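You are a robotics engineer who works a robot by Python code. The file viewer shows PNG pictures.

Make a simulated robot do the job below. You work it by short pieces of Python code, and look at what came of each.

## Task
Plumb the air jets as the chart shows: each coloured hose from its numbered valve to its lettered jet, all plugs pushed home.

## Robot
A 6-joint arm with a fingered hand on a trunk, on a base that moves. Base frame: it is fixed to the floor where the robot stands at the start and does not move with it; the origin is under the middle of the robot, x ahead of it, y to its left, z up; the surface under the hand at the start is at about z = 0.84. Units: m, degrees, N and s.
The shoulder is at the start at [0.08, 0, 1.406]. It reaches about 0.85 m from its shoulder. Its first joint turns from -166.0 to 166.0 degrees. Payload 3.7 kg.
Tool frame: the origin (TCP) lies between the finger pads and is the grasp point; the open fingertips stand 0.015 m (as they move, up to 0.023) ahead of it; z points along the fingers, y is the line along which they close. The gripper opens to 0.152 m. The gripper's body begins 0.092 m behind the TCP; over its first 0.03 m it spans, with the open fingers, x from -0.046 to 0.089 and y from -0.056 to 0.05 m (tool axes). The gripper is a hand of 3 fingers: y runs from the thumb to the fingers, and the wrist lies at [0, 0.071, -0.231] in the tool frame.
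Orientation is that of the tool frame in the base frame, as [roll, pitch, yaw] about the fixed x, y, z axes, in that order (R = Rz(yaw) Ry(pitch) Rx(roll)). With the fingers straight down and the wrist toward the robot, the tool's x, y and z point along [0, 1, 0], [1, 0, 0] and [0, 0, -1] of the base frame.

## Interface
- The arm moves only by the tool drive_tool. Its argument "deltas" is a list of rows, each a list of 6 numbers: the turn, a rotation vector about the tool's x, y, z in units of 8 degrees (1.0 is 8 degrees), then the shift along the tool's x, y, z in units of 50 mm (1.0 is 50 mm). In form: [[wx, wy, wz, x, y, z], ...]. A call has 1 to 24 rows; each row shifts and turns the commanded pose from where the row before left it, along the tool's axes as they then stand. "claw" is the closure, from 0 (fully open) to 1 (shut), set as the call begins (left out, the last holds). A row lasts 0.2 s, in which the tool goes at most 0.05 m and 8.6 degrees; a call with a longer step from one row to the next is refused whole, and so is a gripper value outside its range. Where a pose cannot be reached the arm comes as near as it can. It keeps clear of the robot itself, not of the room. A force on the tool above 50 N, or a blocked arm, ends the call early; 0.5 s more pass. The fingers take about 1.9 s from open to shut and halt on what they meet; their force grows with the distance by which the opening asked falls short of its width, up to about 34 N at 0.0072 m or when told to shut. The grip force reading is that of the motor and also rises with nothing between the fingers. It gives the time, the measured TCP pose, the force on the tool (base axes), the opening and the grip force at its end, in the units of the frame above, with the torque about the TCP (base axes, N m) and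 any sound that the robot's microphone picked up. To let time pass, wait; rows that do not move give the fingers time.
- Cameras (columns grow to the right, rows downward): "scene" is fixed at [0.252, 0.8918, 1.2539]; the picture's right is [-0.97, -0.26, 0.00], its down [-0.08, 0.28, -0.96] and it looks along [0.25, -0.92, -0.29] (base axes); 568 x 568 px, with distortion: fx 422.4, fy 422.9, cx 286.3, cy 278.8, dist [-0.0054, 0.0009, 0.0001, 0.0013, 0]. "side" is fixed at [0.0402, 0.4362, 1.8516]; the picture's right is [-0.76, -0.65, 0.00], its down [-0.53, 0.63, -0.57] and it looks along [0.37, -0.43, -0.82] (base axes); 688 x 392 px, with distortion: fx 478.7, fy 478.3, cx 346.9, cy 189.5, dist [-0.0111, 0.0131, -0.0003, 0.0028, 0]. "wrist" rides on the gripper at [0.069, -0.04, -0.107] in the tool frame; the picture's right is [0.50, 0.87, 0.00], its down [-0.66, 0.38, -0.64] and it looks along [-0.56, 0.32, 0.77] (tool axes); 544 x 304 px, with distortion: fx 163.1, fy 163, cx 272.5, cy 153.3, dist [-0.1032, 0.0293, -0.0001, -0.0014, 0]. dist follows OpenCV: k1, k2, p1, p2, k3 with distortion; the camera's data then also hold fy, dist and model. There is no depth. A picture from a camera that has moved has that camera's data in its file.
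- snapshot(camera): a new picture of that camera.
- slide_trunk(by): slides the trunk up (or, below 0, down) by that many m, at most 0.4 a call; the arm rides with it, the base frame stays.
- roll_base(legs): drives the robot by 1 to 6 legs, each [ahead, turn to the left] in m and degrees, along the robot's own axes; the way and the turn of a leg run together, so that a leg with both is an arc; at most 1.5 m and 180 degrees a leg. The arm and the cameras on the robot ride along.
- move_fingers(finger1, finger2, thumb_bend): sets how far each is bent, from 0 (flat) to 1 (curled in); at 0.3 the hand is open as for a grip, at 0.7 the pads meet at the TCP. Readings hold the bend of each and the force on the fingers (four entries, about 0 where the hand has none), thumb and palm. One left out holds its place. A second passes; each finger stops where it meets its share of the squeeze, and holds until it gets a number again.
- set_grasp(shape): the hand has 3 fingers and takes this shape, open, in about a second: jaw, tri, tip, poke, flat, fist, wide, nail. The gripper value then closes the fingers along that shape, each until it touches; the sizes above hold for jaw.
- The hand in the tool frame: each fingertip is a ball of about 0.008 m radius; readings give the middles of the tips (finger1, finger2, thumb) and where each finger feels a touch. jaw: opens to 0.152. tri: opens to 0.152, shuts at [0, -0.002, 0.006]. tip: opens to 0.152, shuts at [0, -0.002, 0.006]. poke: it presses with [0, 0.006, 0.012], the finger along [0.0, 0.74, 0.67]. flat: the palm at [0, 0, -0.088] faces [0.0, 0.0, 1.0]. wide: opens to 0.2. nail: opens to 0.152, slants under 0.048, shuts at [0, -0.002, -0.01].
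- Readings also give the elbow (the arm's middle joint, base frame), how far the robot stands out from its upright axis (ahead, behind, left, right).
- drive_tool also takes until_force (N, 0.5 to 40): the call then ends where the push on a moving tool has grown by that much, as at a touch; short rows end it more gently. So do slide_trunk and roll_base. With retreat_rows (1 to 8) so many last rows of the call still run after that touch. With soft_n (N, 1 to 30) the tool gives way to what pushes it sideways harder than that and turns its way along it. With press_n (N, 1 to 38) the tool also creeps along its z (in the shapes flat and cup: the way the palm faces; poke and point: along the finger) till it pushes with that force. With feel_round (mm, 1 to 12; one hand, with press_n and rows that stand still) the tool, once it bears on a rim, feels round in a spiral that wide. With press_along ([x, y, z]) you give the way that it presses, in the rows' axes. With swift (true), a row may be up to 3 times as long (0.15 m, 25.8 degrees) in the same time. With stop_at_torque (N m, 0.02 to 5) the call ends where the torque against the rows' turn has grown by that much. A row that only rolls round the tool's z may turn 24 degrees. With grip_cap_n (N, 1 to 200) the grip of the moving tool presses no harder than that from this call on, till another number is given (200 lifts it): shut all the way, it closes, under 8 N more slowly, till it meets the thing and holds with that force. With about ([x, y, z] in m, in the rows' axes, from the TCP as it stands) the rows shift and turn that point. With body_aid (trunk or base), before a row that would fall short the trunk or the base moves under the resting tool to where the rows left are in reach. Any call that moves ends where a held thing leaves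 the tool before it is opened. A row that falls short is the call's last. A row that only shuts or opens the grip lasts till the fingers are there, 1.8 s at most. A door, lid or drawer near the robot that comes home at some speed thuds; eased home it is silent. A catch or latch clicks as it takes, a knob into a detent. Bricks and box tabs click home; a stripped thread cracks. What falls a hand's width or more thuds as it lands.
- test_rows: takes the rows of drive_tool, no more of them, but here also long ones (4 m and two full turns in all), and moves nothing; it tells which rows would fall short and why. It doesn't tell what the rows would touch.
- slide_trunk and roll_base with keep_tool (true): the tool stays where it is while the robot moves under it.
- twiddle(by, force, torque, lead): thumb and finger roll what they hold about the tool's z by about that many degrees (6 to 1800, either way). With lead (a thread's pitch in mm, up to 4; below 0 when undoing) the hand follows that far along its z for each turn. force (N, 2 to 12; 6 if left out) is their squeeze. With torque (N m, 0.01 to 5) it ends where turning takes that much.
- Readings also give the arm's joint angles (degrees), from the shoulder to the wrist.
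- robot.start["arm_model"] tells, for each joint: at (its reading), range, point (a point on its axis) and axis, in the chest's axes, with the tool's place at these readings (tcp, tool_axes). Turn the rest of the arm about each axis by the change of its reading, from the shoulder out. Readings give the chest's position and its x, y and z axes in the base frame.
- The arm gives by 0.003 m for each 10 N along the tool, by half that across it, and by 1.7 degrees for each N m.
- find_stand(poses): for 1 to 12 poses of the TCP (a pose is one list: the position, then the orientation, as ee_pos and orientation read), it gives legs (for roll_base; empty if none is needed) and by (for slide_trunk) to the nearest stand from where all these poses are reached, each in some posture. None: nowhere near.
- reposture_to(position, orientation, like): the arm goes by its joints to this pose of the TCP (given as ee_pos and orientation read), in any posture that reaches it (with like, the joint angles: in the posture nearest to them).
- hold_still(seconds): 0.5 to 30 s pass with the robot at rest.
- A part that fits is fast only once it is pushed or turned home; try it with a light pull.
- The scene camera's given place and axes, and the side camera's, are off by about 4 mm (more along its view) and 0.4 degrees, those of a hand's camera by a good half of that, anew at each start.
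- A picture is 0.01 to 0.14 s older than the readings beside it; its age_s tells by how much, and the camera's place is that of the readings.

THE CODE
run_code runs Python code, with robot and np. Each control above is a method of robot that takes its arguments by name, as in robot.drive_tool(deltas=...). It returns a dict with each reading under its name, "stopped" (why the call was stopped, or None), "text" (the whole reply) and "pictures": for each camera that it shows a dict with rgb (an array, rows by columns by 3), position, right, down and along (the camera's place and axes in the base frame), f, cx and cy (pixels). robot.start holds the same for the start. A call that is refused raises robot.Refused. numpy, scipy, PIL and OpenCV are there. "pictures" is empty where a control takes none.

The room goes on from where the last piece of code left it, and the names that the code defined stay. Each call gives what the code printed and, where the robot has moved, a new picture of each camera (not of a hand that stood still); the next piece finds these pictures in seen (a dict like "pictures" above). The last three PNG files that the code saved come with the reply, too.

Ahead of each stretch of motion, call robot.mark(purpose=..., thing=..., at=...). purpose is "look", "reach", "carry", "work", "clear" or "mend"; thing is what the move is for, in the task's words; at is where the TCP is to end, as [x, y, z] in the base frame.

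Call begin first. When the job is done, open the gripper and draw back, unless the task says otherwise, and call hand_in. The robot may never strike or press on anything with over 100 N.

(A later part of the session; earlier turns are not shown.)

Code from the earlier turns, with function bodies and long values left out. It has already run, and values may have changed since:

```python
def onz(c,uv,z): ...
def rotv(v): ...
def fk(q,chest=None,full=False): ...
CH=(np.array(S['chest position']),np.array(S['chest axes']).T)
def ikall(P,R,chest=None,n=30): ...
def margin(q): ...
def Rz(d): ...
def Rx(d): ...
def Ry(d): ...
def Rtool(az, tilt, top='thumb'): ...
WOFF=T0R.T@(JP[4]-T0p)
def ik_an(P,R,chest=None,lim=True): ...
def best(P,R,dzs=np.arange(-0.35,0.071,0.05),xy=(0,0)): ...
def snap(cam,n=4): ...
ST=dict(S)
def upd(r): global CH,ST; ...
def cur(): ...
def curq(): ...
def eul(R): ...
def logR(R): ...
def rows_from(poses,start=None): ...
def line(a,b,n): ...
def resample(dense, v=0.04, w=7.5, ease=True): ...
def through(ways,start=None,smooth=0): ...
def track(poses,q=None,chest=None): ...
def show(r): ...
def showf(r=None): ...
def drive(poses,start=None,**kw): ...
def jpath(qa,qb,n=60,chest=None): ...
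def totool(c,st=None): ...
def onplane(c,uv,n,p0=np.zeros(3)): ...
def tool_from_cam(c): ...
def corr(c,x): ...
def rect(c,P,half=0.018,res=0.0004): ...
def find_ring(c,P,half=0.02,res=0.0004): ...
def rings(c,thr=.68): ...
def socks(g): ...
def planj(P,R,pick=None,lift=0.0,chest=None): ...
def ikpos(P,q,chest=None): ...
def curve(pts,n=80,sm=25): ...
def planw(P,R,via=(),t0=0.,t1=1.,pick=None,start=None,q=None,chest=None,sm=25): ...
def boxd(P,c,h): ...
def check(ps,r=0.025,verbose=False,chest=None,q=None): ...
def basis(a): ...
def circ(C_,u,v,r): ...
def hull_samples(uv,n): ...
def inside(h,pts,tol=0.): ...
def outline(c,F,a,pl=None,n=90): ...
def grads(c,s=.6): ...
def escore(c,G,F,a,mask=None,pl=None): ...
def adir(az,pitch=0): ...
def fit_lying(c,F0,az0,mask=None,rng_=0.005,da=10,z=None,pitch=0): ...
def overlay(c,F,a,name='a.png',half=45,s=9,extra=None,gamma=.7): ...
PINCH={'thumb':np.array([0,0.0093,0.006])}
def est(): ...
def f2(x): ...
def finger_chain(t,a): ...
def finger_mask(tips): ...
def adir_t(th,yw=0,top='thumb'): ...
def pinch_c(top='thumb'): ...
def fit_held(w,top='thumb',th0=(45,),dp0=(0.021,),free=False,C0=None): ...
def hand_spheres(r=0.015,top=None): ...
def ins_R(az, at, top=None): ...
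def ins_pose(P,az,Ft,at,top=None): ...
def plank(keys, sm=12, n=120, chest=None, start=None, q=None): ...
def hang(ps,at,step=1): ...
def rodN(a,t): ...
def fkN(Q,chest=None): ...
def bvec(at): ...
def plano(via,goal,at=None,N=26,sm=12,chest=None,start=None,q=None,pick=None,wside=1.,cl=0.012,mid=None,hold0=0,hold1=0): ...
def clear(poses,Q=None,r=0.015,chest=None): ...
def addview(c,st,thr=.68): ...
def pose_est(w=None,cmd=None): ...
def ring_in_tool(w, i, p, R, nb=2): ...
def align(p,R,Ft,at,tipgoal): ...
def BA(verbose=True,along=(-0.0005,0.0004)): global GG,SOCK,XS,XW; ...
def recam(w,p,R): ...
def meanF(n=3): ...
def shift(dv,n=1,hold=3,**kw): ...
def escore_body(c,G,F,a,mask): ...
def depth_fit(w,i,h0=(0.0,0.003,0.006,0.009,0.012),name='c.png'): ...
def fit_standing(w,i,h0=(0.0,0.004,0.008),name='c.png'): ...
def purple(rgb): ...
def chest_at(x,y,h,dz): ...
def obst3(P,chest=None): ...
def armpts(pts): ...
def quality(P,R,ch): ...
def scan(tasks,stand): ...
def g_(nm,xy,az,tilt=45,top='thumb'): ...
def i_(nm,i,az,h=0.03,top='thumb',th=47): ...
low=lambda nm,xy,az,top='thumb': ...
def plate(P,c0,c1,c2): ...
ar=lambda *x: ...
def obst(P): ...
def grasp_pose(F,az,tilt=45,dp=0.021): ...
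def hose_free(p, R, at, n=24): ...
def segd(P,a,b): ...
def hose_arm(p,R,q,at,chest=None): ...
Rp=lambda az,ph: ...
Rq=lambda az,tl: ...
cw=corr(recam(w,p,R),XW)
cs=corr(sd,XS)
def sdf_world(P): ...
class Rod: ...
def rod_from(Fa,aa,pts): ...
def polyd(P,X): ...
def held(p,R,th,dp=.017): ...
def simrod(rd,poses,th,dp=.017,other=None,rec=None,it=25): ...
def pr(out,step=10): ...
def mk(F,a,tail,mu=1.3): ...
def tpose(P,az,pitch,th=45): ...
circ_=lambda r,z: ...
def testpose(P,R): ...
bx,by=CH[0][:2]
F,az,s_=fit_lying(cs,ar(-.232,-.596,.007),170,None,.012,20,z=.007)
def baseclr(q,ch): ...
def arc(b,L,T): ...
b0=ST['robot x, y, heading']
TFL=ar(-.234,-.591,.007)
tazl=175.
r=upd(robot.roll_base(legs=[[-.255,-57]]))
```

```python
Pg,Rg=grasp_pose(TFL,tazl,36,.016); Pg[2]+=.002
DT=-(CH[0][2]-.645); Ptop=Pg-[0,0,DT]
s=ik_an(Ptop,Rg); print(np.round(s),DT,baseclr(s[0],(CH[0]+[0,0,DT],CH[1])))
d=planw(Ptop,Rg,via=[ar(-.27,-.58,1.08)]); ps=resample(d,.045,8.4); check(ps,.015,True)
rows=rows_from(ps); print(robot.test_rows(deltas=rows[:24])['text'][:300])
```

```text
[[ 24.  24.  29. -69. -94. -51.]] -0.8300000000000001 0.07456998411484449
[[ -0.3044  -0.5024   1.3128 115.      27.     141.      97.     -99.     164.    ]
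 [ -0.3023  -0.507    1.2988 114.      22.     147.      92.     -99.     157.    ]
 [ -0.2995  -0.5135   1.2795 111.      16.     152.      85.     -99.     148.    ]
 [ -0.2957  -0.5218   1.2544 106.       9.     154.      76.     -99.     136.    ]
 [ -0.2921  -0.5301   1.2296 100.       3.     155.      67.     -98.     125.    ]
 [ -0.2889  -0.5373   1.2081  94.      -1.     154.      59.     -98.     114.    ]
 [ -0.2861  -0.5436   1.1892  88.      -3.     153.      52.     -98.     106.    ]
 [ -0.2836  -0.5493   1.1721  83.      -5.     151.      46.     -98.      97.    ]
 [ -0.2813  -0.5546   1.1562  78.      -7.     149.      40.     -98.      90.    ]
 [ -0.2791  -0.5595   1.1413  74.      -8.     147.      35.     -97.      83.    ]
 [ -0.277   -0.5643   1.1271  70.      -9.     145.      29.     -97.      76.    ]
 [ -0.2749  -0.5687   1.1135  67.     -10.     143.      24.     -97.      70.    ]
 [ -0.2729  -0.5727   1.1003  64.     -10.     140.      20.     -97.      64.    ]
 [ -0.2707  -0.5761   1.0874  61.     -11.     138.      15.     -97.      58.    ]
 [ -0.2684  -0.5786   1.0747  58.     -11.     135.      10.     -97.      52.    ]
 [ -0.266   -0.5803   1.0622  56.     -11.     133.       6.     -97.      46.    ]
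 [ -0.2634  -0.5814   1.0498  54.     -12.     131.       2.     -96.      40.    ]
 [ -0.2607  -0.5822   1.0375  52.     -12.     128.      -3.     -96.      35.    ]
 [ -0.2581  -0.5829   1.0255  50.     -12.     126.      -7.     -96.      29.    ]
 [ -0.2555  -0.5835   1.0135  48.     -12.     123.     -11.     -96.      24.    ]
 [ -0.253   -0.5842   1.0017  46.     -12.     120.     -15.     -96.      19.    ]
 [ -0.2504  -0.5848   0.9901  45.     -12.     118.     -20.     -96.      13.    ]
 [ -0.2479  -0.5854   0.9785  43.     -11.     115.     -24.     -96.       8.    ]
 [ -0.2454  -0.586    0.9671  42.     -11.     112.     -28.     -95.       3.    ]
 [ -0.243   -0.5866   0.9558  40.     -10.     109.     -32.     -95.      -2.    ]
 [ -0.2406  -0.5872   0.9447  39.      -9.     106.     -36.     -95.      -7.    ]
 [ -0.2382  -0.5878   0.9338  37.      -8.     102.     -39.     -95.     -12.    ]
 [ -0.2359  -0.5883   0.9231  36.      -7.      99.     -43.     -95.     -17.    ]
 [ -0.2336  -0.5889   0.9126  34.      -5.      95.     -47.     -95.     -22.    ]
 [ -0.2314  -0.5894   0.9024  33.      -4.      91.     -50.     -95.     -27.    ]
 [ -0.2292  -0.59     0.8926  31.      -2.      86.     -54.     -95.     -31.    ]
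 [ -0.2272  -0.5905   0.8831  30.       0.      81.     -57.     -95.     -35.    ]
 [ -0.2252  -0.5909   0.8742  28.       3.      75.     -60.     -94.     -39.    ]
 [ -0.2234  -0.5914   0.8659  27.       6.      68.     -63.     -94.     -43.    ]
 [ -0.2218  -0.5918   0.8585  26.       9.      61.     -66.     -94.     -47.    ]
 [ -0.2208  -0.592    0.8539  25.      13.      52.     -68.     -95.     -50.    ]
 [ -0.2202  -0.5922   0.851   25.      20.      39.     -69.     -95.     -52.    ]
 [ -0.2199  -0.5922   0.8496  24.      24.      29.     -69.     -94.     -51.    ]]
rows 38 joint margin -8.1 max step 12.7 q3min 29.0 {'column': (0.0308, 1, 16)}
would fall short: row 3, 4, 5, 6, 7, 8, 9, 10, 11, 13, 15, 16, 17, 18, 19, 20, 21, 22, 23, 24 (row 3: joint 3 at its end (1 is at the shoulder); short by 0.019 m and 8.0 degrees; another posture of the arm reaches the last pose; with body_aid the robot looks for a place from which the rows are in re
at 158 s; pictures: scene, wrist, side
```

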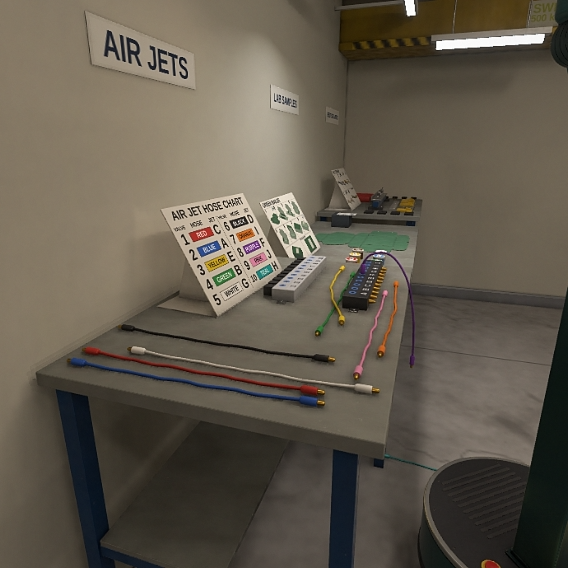

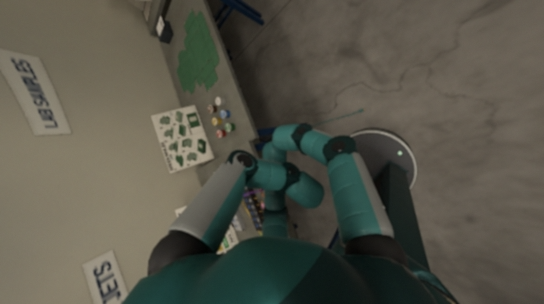

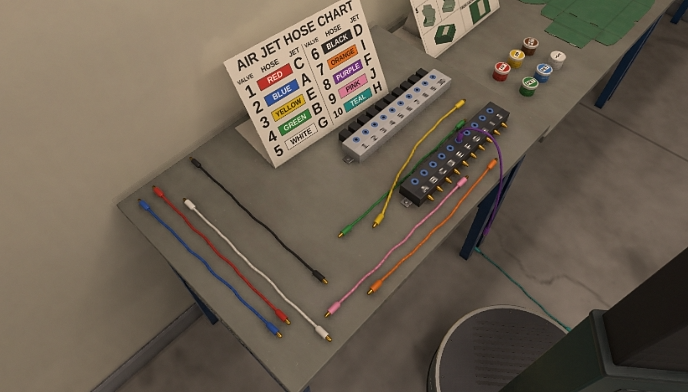

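```python
def planq(P,R,qb=None,n=60,chest=None,start=None,q=None,qmid=None):
    p0,R0=cur() if start is None else start; q=curq() if q is None else q
    q=min(ik_an(p0,R0,chest,lim=False),key=lambda x:np.abs((x-q+180)%360-180).sum(),default=q)
    if qb is None: qb=min(ik_an(P,R,chest),key=lambda x:np.abs(x-q).sum())
    d=[fk(q+(qb-q)*t+(0 if qmid is None else 4*t*(1-t)*np.array(qmid)),chest) for t in np.linspace(0,1,n)]; d[0]=(p0,R0); d[-1]=(P,R); return d
Pg,Rg=grasp_pose(TFL,tazl,35,.016); Pg[2]+=.002; Ptop=Pg-[0,0,DT]+[0,0,.012]
ps=resample(planq(Ptop,Rg),.045,8.4); check(ps,.015); print(np.round([p for p,_ in ps[::4]],2))
t=robot.test_rows(deltas=rows_from(ps)[:24])['text']; print(t[:200])
if 'fall short' not in t:
    drive(ps)
    for by in (-.4,-.4):
        r=upd(robot.slide_trunk(by=by)); show(r)
        if r['stopped']: break
    r=upd(robot.move_fingers(finger1=.635,finger2=.635)); showf()
    w=snap('wrist'); p,R=pose_est(w); cw=corr(recam(w,p,R),XW); mk_=finger_mask(ST['fingertips'])
    F,az,s_=fit_lying(cw,TFL,tazl,mk_,0.012,10,z=.007); print(F,az,s_); overlay(cw,F,adir(az),'a.png')
```

```text
rows 37 joint margin 10.6 max step 11.2 q3min 42.0 {'column': (0.0392, 0, 16)}
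[[-0.32 -0.51  1.31]
 [-0.42 -0.61  1.22]
 [-0.44 -0.66  1.12]
 [-0.42 -0.69  1.06]
 [-0.39 -0.71  1.  ]
 [-0.34 -0.71  0.95]
 [-0.29 -0.7   0.91]
 [-0.25 -0.67  0.88]
 [-0.23 -0.63  0.86]
 [-0.22 -0.59  0.86]]
every row is in reach
fingertips at the last pose, as now bent (base frame): [[-0.297, -0.711, 0.92], [-0.308, -0.708, 0.925], [-0.28, -0.712, 0.969]]
t 165.9 stop None pos [-0.2192, -0.5921, 0.863] rpy [-145.1, -0.3, 85.1] F [0.2, -0.2, 0.2] w 0.0361 ff 0.0 q [24.6, 19.6, 0.0, 42.3, -69.1, -96.3, -58.9] chest [-0.1448, -0.1882, 1.4751]
t 171.3 stop None pos [-0.2192, -0.5926, 0.4639] rpy [-145.1, -0.3, 85.1] F [0.6, 0.7, 0.5] w 0.0352 ff 0.2 q [24.6, 19.8, 0.0, 42.1, -69.1, -96.3, -58.8] chest [-0.1448, -0.1891, 1.0756]
t 176.6 stop None pos [-0.2197, -0.5931, 0.0638] rpy [-145.1, -0.3, 85.1] F [0.2, 1.0, 0.6] w 0.0364 ff 0.0 q [24.6, 19.9, 0.0, 41.7, -69.1, -96.3, -58.6] chest [-0.144, -0.1875, 0.6759]
bend [0.63, 0.63, 1.0] forces [0.0, 0.0, 0.0, 0.1, 0.0, 0.0] tips [[0.0186, 0.0103, 0.0057], [-0.0179, 0.0109, 0.0059], [0.0005, 0.0293, -0.0408]] {}
[-0.2414 -0.5876  0.007 ] 175.31905147618158 0.5394516999409826
at 178 s; pictures: scene, wrist, side, a.png
```

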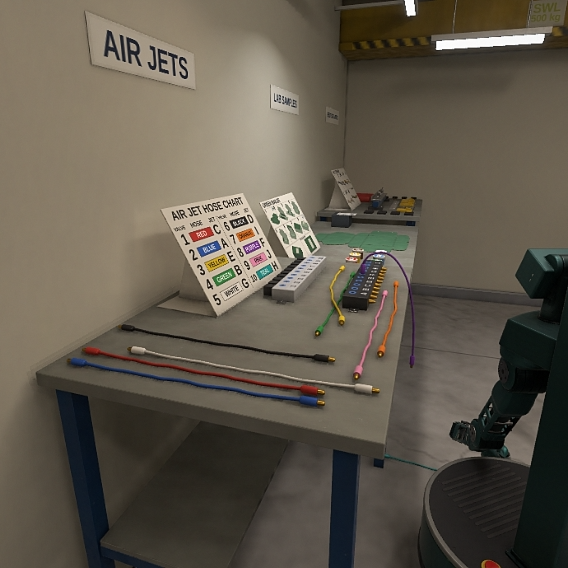

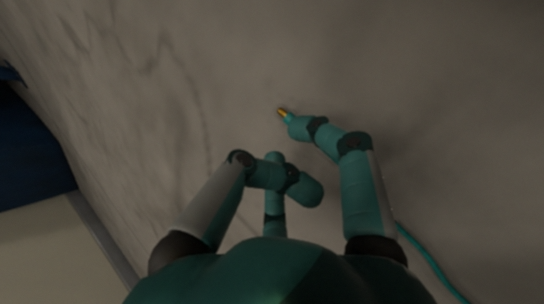

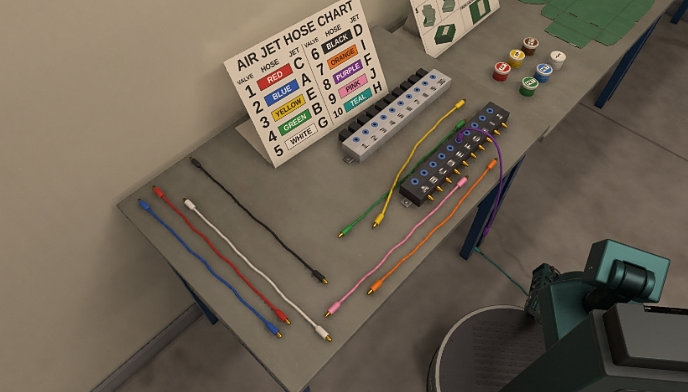

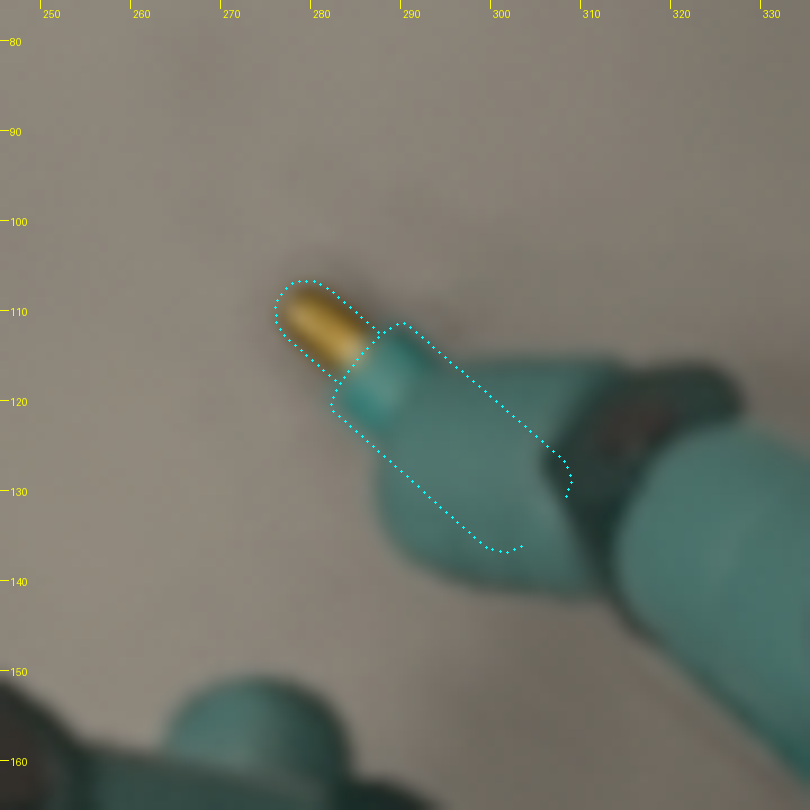

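```python
TFL,tazl=F,az; chl=(CH[0]+[0,0,.645-CH[0][2]],CH[1])
for tl in (36,37,38,39,40,41):
    P,R_=grasp_pose(TFL,tazl,tl,.0165); P[2]+=.001; s=[q for q in ik_an(P,R_,chl) if q[4]<0]; print(tl,P,np.round(s),baseclr(s[0],chl) if s else '')
```

```text
36 [-0.2268 -0.5888  0.0186] [[ 25.  23.  32. -70. -93. -52.]] 0.06719510953464786
37 [-0.2266 -0.5888  0.0186] [[ 25.  25.  27. -70. -94. -50.]] 0.07267356186508209
38 [-0.2264 -0.5888  0.0187] [[ 25.  27.  21. -71. -93. -46.]] 0.08199014786253472
39 [-0.2262 -0.5889  0.0187] [] 
40 [-0.2261 -0.5889  0.0187] [] 
41 [-0.2259 -0.5889  0.0187] []
at 178 s; pictures: none, as the robot has not moved
```

```python
Pg,Rg=grasp_pose(TFL,tazl,37,.0165)
g1=(Pg+[0,0,.034+.004],Rg)
print(robot.test_rows(deltas=rows_from(line((p,R),g1,2),(p,R)))['text'][:150])
drive(line((p,R),g1,2),start=(p,R),grip_cap_n=200)
r=upd(robot.slide_trunk(by=-.033,until_force=5)); show(r); showf(); print(r['trunk travel left (down, up)'])
w=snap('wrist'); p,R=pose_est(w); cw=corr(recam(w,p,R),XW); mk_=finger_mask(ST['fingertips'])
F,az,s_=fit_lying(cw,TFL,tazl,mk_,0.005,10,z=.007); print(F,az,s_); overlay(cw,F,adir(az),'a.png')
print('pinch',p+R@PINCH['thumb'],'plug pinch pt',F-adir(az)*.0165)
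```

```text
every row is in reach
fingertips at the last pose, as now bent (base frame): [[-0.219, -0.57, 0.044], [-0.222, -0.608, 0.044], [-0.178, -0.592, 0.071]
t 178.8 stop None pos [-0.2254, -0.5879, 0.0556] rpy [-143.1, 0.0, 85.6] F [-0.5, 0.0, 0.5] w 0.0377 ff 0.0 q [24.7, 21.1, 0.0, 35.5, -70.6, -95.2, -54.0] chest [-0.144, -0.1875, 0.6759]
t 179.9 stop None pos [-0.2263, -0.5867, 0.0486] rpy [-143.0, -0.1, 85.6] F [-0.5, 0.7, 0.2] w 0.0379 ff 0.1 q [24.7, 20.8, 0.0, 36.4, -70.7, -95.4, -54.6] chest [-0.1439, -0.1887, 0.6694]
bend [0.63, 0.63, 0.99] forces [0.0, 0.0, 0.1, 0.0, 0.0, 0.0] tips [[0.0186, 0.0103, 0.0057], [-0.0179, 0.0109, 0.0059], [-0.0008, 0.0295, -0.0396]] {}
[-0.029, 0.811]
[-0.2408 -0.5873  0.007 ] 176.8590072095886 0.5842780693927979
pinch [-0.2247 -0.5874  0.0387] plug pinch pt [-0.2244 -0.5882  0.007 ]
at 180 s; pictures: scene, wrist, side, a.png
```

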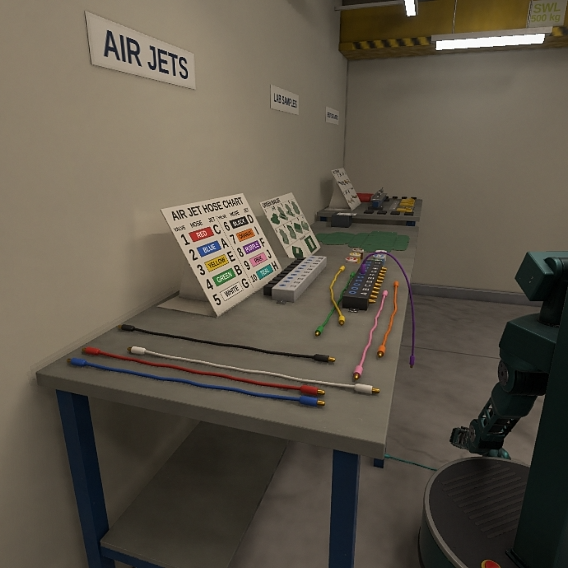

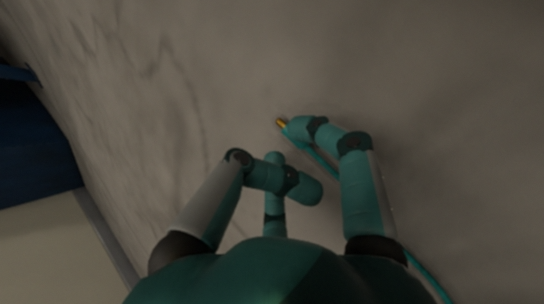

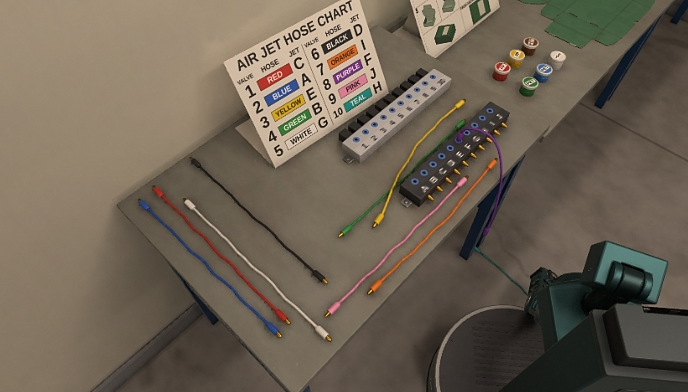

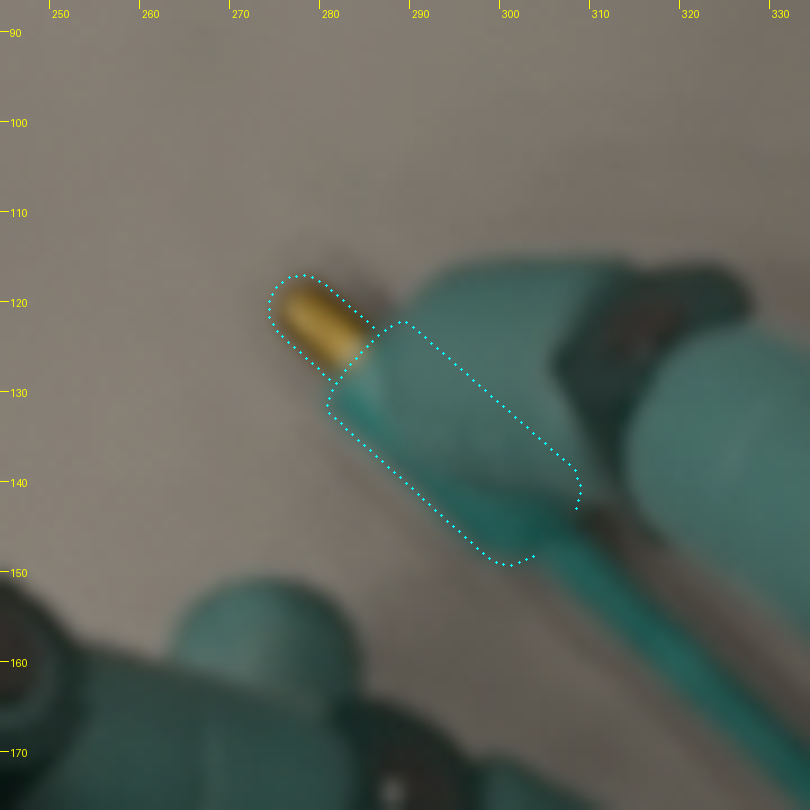

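```python
print(r['text'][:120],'...',r['text'][-350:]); print('clr now',baseclr(curq(),CH))
TFL,tazl=F,176.
for tl in (24,27,30,33,35,37):
    P,R_=grasp_pose(TFL,tazl,tl,.0165); P[2]+=.001; s=[q for q in ik_an(P,R_) if q[4]<0]
    print(tl,np.round(s),baseclr(s[0],CH) if s else '', robot.test_rows(deltas=rows_from(line((p,R),(P,R_),4),(p,R)))['text'][:210].replace('\n',' '))
```

```text
time_s: 179.9
ee_pos: [-0.2263, -0.5867, 0.0486]
orientation: [-143.0, -0.1, 85.6]
force: [-0.5, 0.7, 0.2]
wrist_torque: ... e arm can: row 1 (row 1: the arm would meet the robot's body; short by 0.027 m and 0.0 degrees)
trunk travel left (down, up): [-0.029, 0.811]
robot x, y, heading: [-0.1464, -0.1883, -54.0]
stands out: [0.462, 0.268, 0.304, 0.318]
chest position: [-0.1439, -0.1887, 0.6694]
chest axes: [[0.5809, -0.814, 0.0], [0.814, 0.5809, 0.0001], [0.0, 0.0, 1.0]]
clr now 0.07919852675434112
24 [[ 31.  17.  46. -63. -85. -62.]] 0.06600004401738022 would fall short: row 1, 2, 3, 4 (row 1: the arm would meet the robot's body; short by 0.007 m and 3.0 degrees; no clear posture reaches the last pose from here; with body_aid the robot looks for a place from w
27 [[ 29.  19.  40. -65. -86. -57.]] 0.0696971794396913 would fall short: row 1, 2, 3, 4 (row 1: the arm would meet the robot's body; short by 0.007 m and 2.0 degrees; no clear posture reaches the last pose from here; with body_aid the robot looks for a place from w
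30 [[ 28.  22.  32. -67. -87. -52.]] 0.07693520750731848 would fall short: row 2, 4 (row 2: the arm would meet the robot's body; short by 0.007 m and 2.0 degrees; another posture of the arm reaches the last pose; with body_aid the robot looks for a place from which t
33 []  every row is in reach fingertips at the last pose, as now bent (base frame): [[-0.219, -0.57, 0.007], [-0.222, -0.608, 0.007], [-0.179, -0.592, 0.035]]
35 []  would fall short: row 4 (row 4: the arm is stretched; short by 0.007 m and 0.0 degrees; no clear posture reaches the last pose from here; with body_aid the robot looks for a place from which the rows are in rea
37 []  would fall short: row 3, 4 (row 3: the arm is stretched; short by 0.008 m and 0.0 degrees; no clear posture reaches the last pose from here; with body_aid the robot looks for a place from which the rows are in
at 180 s; pictures: scene, wrist, side
```

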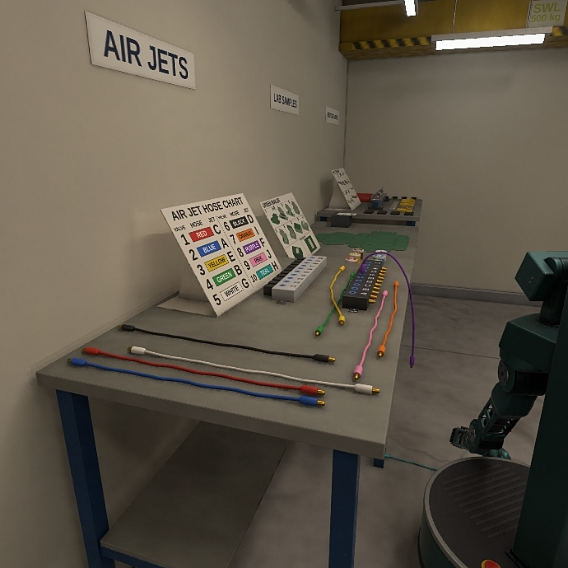

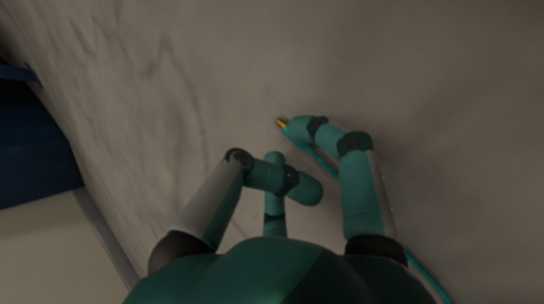

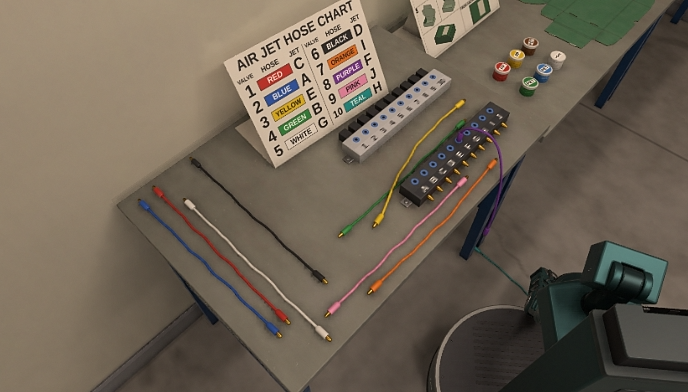

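```python
best=None
for tl in (35,36,37,37.5,38):
  for cz in np.arange(.644,.668,.001):
    P,R_=grasp_pose(TFL,tazl,tl,.0165); P[2]+=.000; chl=(CH[0]+[0,0,cz-CH[0][2]],CH[1]); s=[q for q in ik_an(P,R_,chl) if q[4]<0]
    if s and 16<s[0][2]<20: print(tl,round(cz,3),np.round(s[0]),round(baseclr(s[0],chl),4))
```

```text
35 0.659 [ 26.  28.  18. -70. -89. -44.] 0.0881
36 0.655 [ 25.  27.  19. -70. -90. -45.] 0.0855
37 0.651 [ 25.  27.  19. -71. -92. -45.] 0.0831
37.5 0.649 [ 25.  27.  20. -71. -92. -45.] 0.0819
38 0.647 [ 24.  27.  20. -71. -93. -45.] 0.0808
at 180 s; pictures: none, as the robot has not moved
```

```python
Pg,Rg=grasp_pose(TFL,tazl,36,.0165); dzt=CH[0][2]-.6545
g1=(Pg+[0,0,dzt],Rg); ps=line((p,R),g1,3); t=robot.test_rows(deltas=rows_from(ps,(p,R)))['text']; print(t[:100])
drive(ps,start=(p,R))
r=upd(robot.slide_trunk(by=-(ST['ee_pos'][2]-.0165),until_force=4)); show(r); showf(); print(r['trunk travel left (down, up)'],r['text'][-420:-200])
w=snap('wrist'); p,R=pose_est(w); cw=corr(recam(w,p,R),XW); mk_=finger_mask(ST['fingertips'])
F,az,s_=fit_lying(cw,TFL,tazl,mk_,0.005,10,z=.007); print(F,az,s_); overlay(cw,F,adir(az),'a.png')
print('pinch',p+R@PINCH['thumb'],'plug pinch pt',F-adir(az)*.0165)
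```

```text
every row is in reach
fingertips at the last pose, as now bent (base frame): [[-0.219, -0.57, 0.021]
t 181.0 stop None pos [-0.226, -0.5888, 0.0328] rpy [-143.8, 0.1, 85.5] F [0.3, -0.1, 0.3] w 0.0377 ff 0.0 q [25.1, 28.2, 0.0, 17.5, -69.9, -90.6, -43.6] chest [-0.1439, -0.1887, 0.6694]
t 182.5 stop the force on the tool changed by as much as was asked; the commanded pose is now the measured one pos [-0.2257, -0.5877, 0.0218] rpy [-143.9, 0.2, 85.6] F [1.2, -0.3, 2.5] w 0.038 ff 1.4 q [25.0, 27.1, 0.0, 20.2, -69.9, -91.1, -45.1] chest [-0.1445, -0.1897, 0.6568]
bend [0.63, 0.63, 1.0] forces [1.7, 0.8, 0.0, 0.0, 0.0, 0.0] tips [[0.0177, 0.0112, 0.006], [-0.0172, 0.0109, 0.0059], [0.0006, 0.0302, -0.0406]] {'touch': [[0.015, 0.0136, 0.0161], [-0.0152, 0.0137, 0.0161], None]}
[-0.017, 0.823] .9, -91.1, -45.1]
elbow: [-0.0656, -0.4384, 0.3678]
trunk travel left (down, up): [-0.017, 0.823]
robot x, y, heading: [-0.1465, -0.1881, -54.0]
stands out: [0.464, 0.268, 0.304, 0.319]
chest position: [-0.1445, -0.1897,
[-0.2406 -0.5875  0.007 ] 175.60696257486427 0.6071004424977902
pinch [-0.2244 -0.5894  0.0111] plug pinch pt [-0.2241 -0.5888  0.007 ]
at 183 s; pictures: scene, wrist, side, a.png
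```

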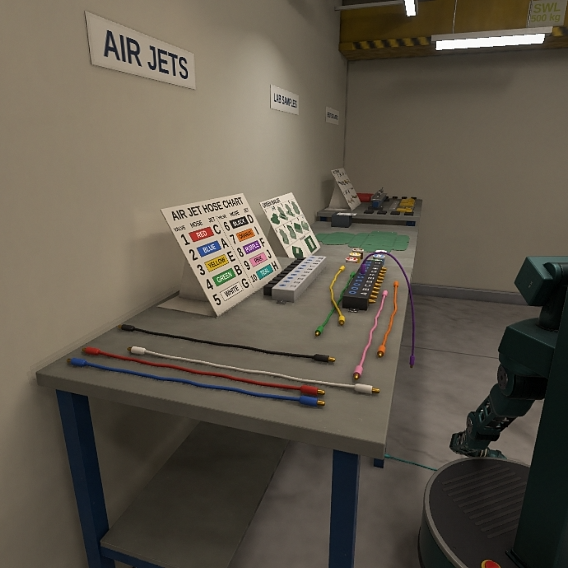

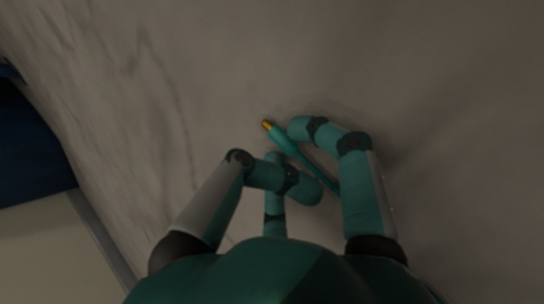

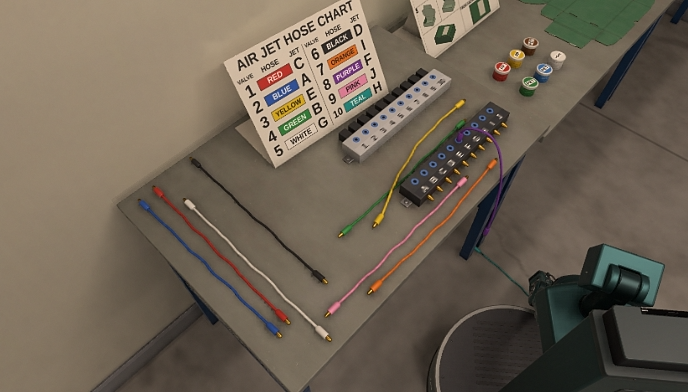

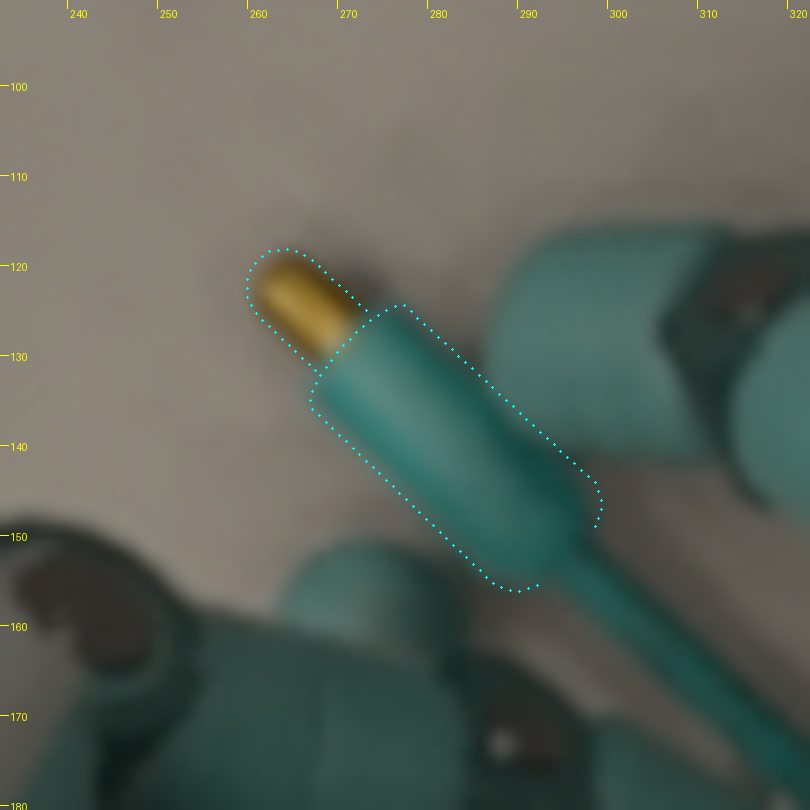

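```python
r=upd(robot.slide_trunk(by=-.0025)); show(r); showf()
r=upd(robot.move_fingers(finger1=1.0,finger2=1.0)); show(r); showf()
w=snap('wrist'); Ft,at,x,s_,c=fit_held(w,th0=(54,),dp0=(.0165,)); print(Ft,at,x,s_); overlay(c,Ft,at,'a.png')
```

```text
t 183.4 stop None pos [-0.2259, -0.5892, 0.0205] rpy [-143.7, 0.3, 85.7] F [-0.1, -0.2, 8.4] w 0.0371 ff 3.7 q [25.0, 27.0, 0.0, 20.6, -70.0, -91.3, -45.3] chest [-0.1452, -0.1882, 0.6544]
bend [0.63, 0.63, 1.0] forces [5.4, 3.0, 0.0, 0.1, 0.0, 0.0] tips [[0.0191, 0.011, 0.0045], [-0.019, 0.0111, 0.0053], [0.0006, 0.0302, -0.0406]] {'touch': [[0.0148, 0.0147, 0.015], [-0.014, 0.0141, 0.0154], None]}
t 184.6 stop None pos [-0.2252, -0.5887, 0.0191] rpy [-143.9, 0.3, 85.7] F [1.4, -1.0, 0.5] w 0.0378 ff 7.2 q [25.0, 27.0, 0.0, 20.3, -69.8, -91.0, -45.0] chest [-0.1453, -0.1885, 0.6544]
bend [0.67, 0.67, 1.0] forces [7.1, 7.0, 0.0, 0.0, 0.0, 0.0] tips [[0.0122, 0.0067, 0.0058], [-0.0125, 0.0062, 0.0062], [-0.0004, 0.0301, -0.0411]] {'touch': [[0.007, 0.008, 0.0055], [-0.0069, 0.0083, 0.0069], None]}
[-0.0008 -0.0049  0.0194] [-0.0395 -0.6854  0.7271] [43.3128 17.5279 -0.9646 -2.2655  0.037 ] 0.5623208757452686
at 185 s; pictures: scene, wrist, side, a.png
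```

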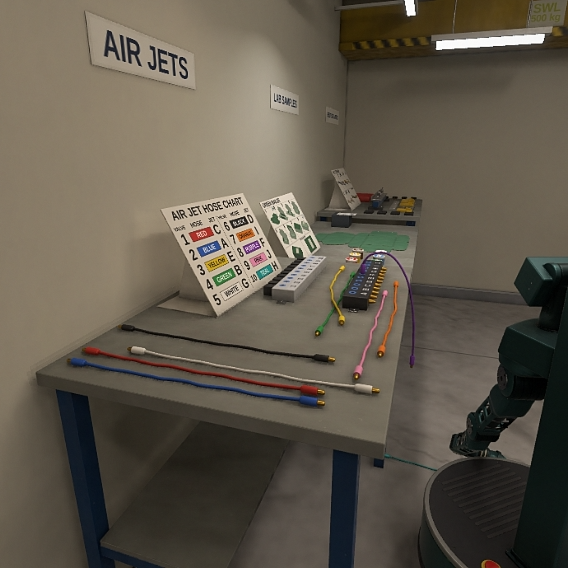

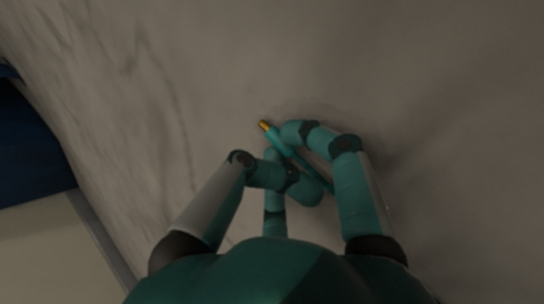

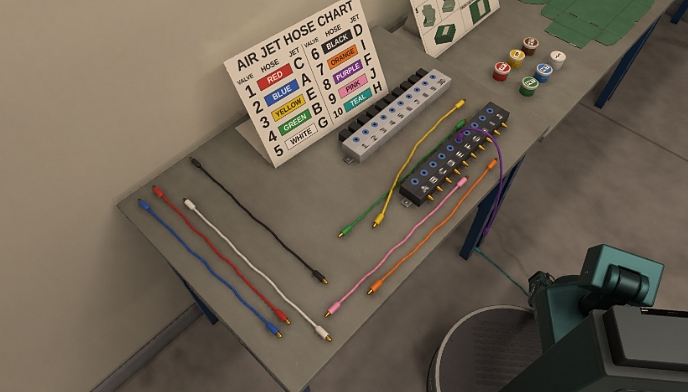

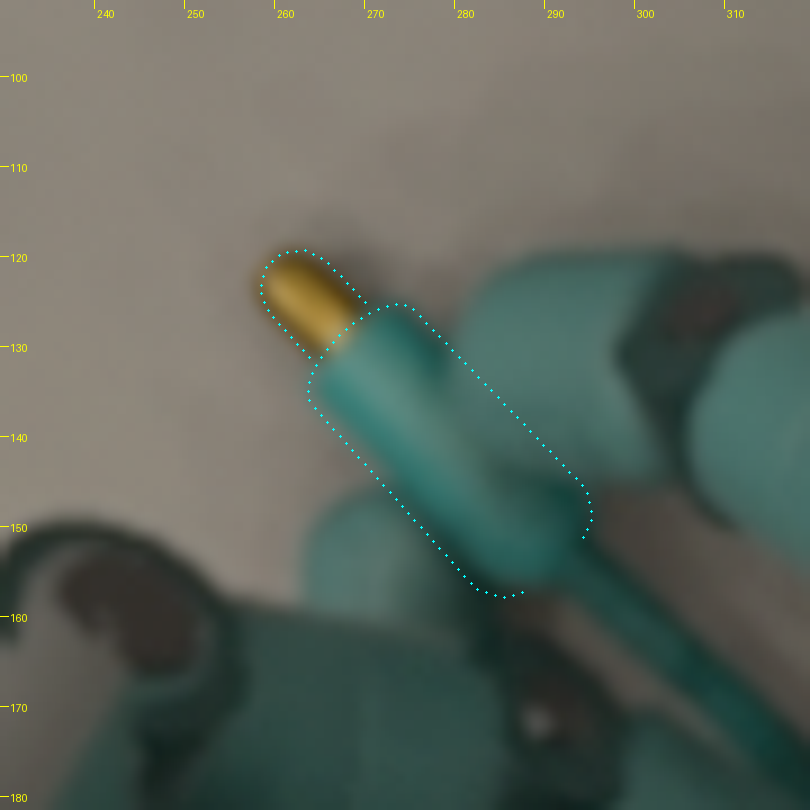

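```python
TH=45.; p,R=cur(); F0,a0=held(p,R,54); 
rd=mk(F0,a0,[ar(-.005,-.618,.003),ar(.27,-.665,.007)],1.0)
up=ar(0,0,.12); ch1=(CH[0]+up,CH[1]); s1=(p+up,R)
def ppose(P,az,pitch,th=None):
    th=TH if th is None else th; return np.array(P,float),Rtool(az,90-th+pitch)
ways=[ppose((-.20,-.63,.32),195,18),ppose((-.185,-.67,.52),220,42),ppose((-.186,-.69,.72),236,55)]
dn=through(ways,start=s1,smooth=40); ps=resample(dn,.03,5); Q=track(ps,chest=ch1); print(np.round(Q[::3])); print(min(baseclr(q,ch1) for q in Q),min(margin(q) for q in Q))
out=simrod(rd,line((p,R),s1,20)+dn,TH); pr(out,12)
```

```text
[[  24.   23.   31.  -72.  -94.  -51.]
 [  18.   14.   55.  -85. -101.  -67.]
 [  14.   10.   69. -100. -100.  -80.]
 [  13.    4.   86. -112.  -90.  -88.]
 [  14.   -1.  100. -121.  -74.  -90.]
 [  18.   -3.  114. -125.  -57.  -91.]
 [  23.   -1.  126. -121.  -40.  -94.]
 [  28.    4.  134. -109.  -27. -103.]]
0.15848599078754183 12.772072774387198
[-0.225 -0.589  0.025] kap pinch   6.1 side  -1.1 tail [ 0.246 -0.661  0.007] az   -9 pitch   1 xmin -0.255
[-0.225 -0.589  0.097] kap pinch  10.0 side  -0.9 tail [ 0.234 -0.659  0.007] az   -9 pitch   1 xmin -0.255
[-0.222 -0.593  0.159] kap pinch  11.4 side  -1.0 tail [ 0.219 -0.656  0.006] az  -10 pitch  -2 xmin -0.253
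[-0.214 -0.607  0.217] kap pinch  11.2 side  -1.5 tail [ 0.203 -0.653  0.007] az   -9 pitch  -7 xmin -0.247
[-0.206 -0.62   0.276] kap pinch  11.0 side  -1.8 tail [ 0.178 -0.649  0.009] az   -9 pitch -14 xmin -0.239
[-0.199 -0.633  0.335] kap pinch  10.6 side  -2.1 tail [ 0.142 -0.643  0.013] az   -8 pitch -24 xmin -0.231
[-0.194 -0.645  0.395] kap pinch  10.6 side  -1.7 tail [ 0.088 -0.635  0.018] az   -6 pitch -39 xmin -0.225
[-0.19  -0.657  0.455] kap pinch  10.7 side  -1.1 tail [ 0.002 -0.626  0.023] az   -3 pitch -59 xmin -0.217
[-0.186 -0.668  0.515] kap pinch  11.6 side   0.0 tail [-0.135 -0.627  0.047] az   39 pitch -89 xmin -0.210
[-0.185 -0.675  0.575] kap pinch  10.6 side   0.1 tail [-0.143 -0.634  0.105] az   43 pitch -89 xmin -0.207
[-0.186 -0.681  0.635] kap pinch   9.7 side   0.1 tail [-0.15  -0.642  0.163] az   48 pitch -89 xmin -0.205
[-0.186 -0.688  0.695] kap pinch   8.8 side   0.1 tail [-0.158 -0.649  0.222] az   53 pitch -89 xmin -0.202
[-0.186 -0.69   0.72 ] kap pinch   8.5 side  -0.0 tail [-0.161 -0.653  0.246] az   55 pitch -89 xmin -0.201
at 185 s; pictures: none, as the robot has not moved
```

```python
robot.mark(purpose='mend',thing='teal hose, back up from the floor',at=[-.08,-.69,1.42])
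r=upd(robot.slide_trunk(by=.12)); show(r); showf()
w=snap('wrist'); Ft,at,x,s_,c=fit_held(w,th0=(45,),dp0=(.0165,)); print(x,s_); im1=overlay(c,Ft,at,'a.png')
ways=[ppose((-.17,-.63,.32),195,18),ppose((-.09,-.67,.50),220,44),ppose((-.08,-.69,.70),236,57)]
dn=through(ways,smooth=40); ps=resample(dn,.025,5); check(ps,.013)
t=robot.test_rows(deltas=rows_from(ps)[:24])['text']; print(t[:100])
if not r['stopped'] and 'fall short' not in t:
    drive(ps); showf()
    w=snap('wrist'); Ft,at,x,s_,c=fit_held(w,th0=(45,),dp0=(.0165,)); print(x,s_); overlay(c,Ft,at,'b.png')
```

```text
t 186.6 stop None pos [-0.2256, -0.5896, 0.1382] rpy [-143.9, 0.3, 85.7] F [0.2, 0.4, 0.0] w 0.0381 ff 6.2 q [25.0, 27.1, 0.0, 20.1, -69.8, -91.0, -44.9] chest [-0.1449, -0.1897, 0.7745]
bend [0.67, 0.67, 1.0] forces [6.4, 5.9, 0.0, 0.0, 0.0, 0.0] tips [[0.0122, 0.0067, 0.0058], [-0.0125, 0.0062, 0.0062], [-0.0004, 0.0301, -0.0411]] {'touch': [[0.0069, 0.0077, 0.0063], [-0.0075, 0.0079, 0.0064], None]}
[49.8925 17.1494 -1.5258 -1.5119  0.2077] 0.555529434397525
rows 25 joint margin 10.4 max step 9.8 q3min 29.0 {}
every row is in reach
fingertips at the last pose, as now bent (base frame): [[-0.095, -0.687, 0.682
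t 192.4 stop None pos [-0.0801, -0.688, 0.7] rpy [-78.0, -0.1, 145.8] F [0.3, -0.3, -1.4] w 0.0376 ff 5.3 q [8.0, 6.2, 0.0, 124.3, -127.1, -42.6, -99.9] chest [-0.1449, -0.1897, 0.7745]
bend [0.67, 0.67, 1.0] forces [5.7, 5.4, 0.0, 0.0, 0.0, 0.1] tips [[0.0121, 0.0076, 0.0056], [-0.0124, 0.0073, 0.0052], [-0.0004, 0.0301, -0.0411]] {'touch': [[0.0058, 0.0075, 0.007], [-0.0068, 0.008, 0.0072], None]}
[52.4475 18.4536 -1.4981 -2.1671  0.1616] 0.5320267677547122
at 193 s; pictures: scene, wrist, side, a.png, b.png
```

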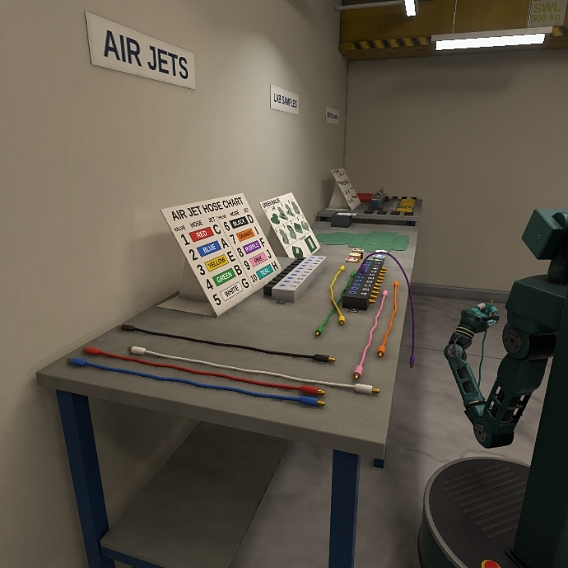

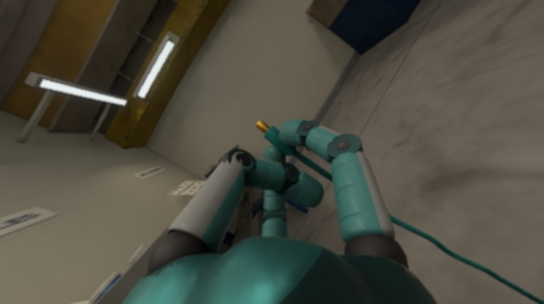

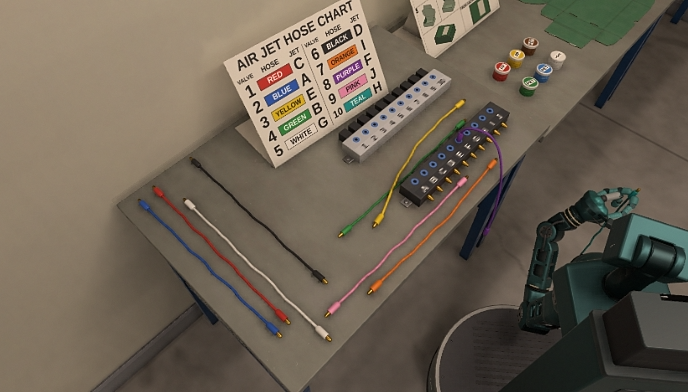

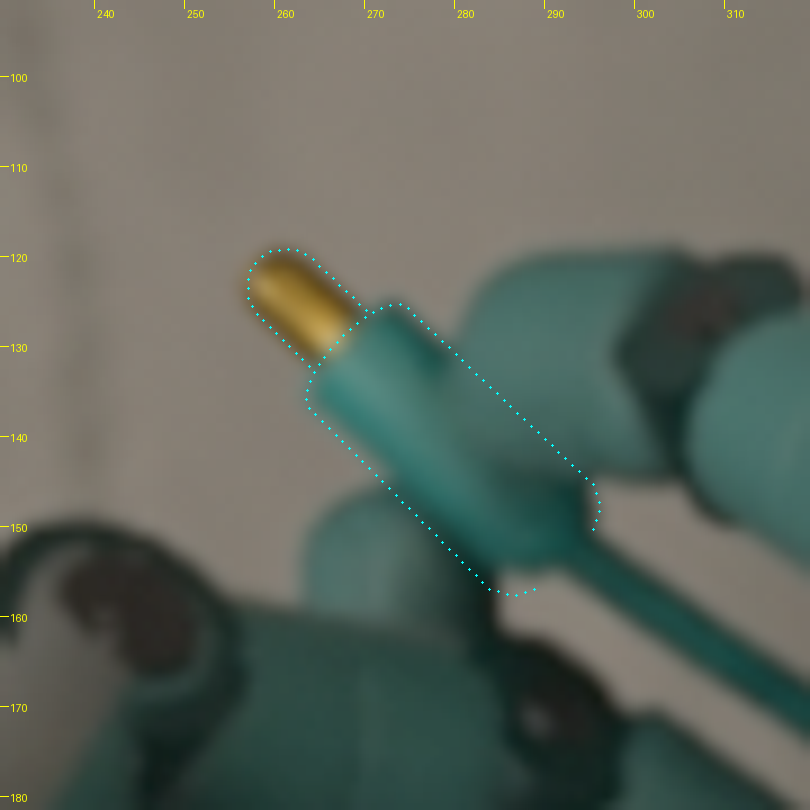

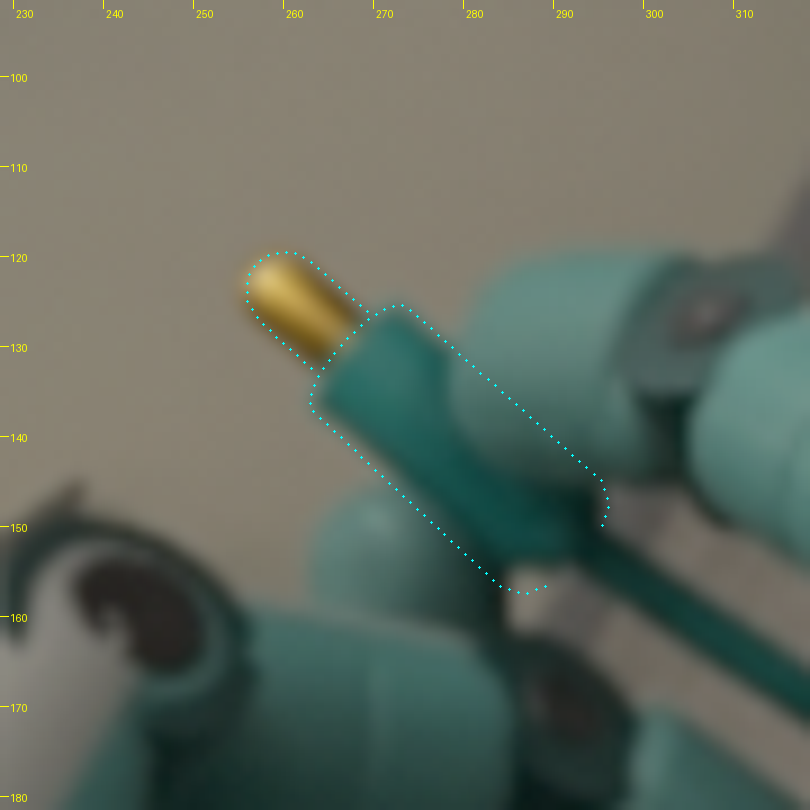

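```python
ims=[]
for by in (.4,.30):
    r=upd(robot.slide_trunk(by=by)); show(r); showf()
    w=snap('wrist'); Ft,at,x,s_,c=fit_held(w,th0=(52,),dp0=(.018,)); print(Ft,x,s_); ims.append(overlay(c,Ft,at,None))
    if r['stopped'] or min(r['finger forces'][:2])<4: break
ims[0].save('a.png'); ims[-1].save('b.png')
```

```text
t 199.7 stop None pos [-0.08, -0.6898, 1.0986] rpy [-78.0, -0.1, 145.7] F [0.0, -0.3, -1.2] w 0.0376 ff 5.5 q [8.0, 6.4, 0.0, 124.4, -126.9, -42.4, -100.2] chest [-0.1442, -0.1885, 1.1726]
bend [0.68, 0.67, 1.0] forces [5.5, 5.3, 0.0, 0.0, 0.0, 0.1] tips [[0.0121, 0.0076, 0.0056], [-0.0124, 0.0073, 0.0052], [-0.0004, 0.0301, -0.0411]] {'touch': [[0.0053, 0.0082, 0.0068], [-0.0074, 0.0089, 0.0072], None]}
[-0.0007 -0.0063  0.0177] [52.2486 18.4018 -1.2865 -1.9465  0.1249] 0.5425359490441056
t 203.9 stop None pos [-0.0804, -0.689, 1.3983] rpy [-77.8, -0.2, 145.8] F [0.0, -1.0, -1.2] w 0.0376 ff 5.2 q [7.9, 6.2, 0.0, 124.2, -127.3, -42.8, -99.8] chest [-0.144, -0.1879, 1.4734]
bend [0.68, 0.67, 1.0] forces [5.6, 5.3, 0.1, 0.0, 0.1, 0.1] tips [[0.0121, 0.0076, 0.0056], [-0.0124, 0.0073, 0.0052], [-0.0004, 0.0301, -0.0411]] {'touch': [[0.0055, 0.0081, 0.0067], [-0.0068, 0.0086, 0.0063], None]}
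[-0.0006 -0.0063  0.0176] [52.3041 18.3887 -1.2369 -1.8342  0.1259] 0.5363119386122835
at 204 s; pictures: scene, wrist, side, a.png, b.png
```

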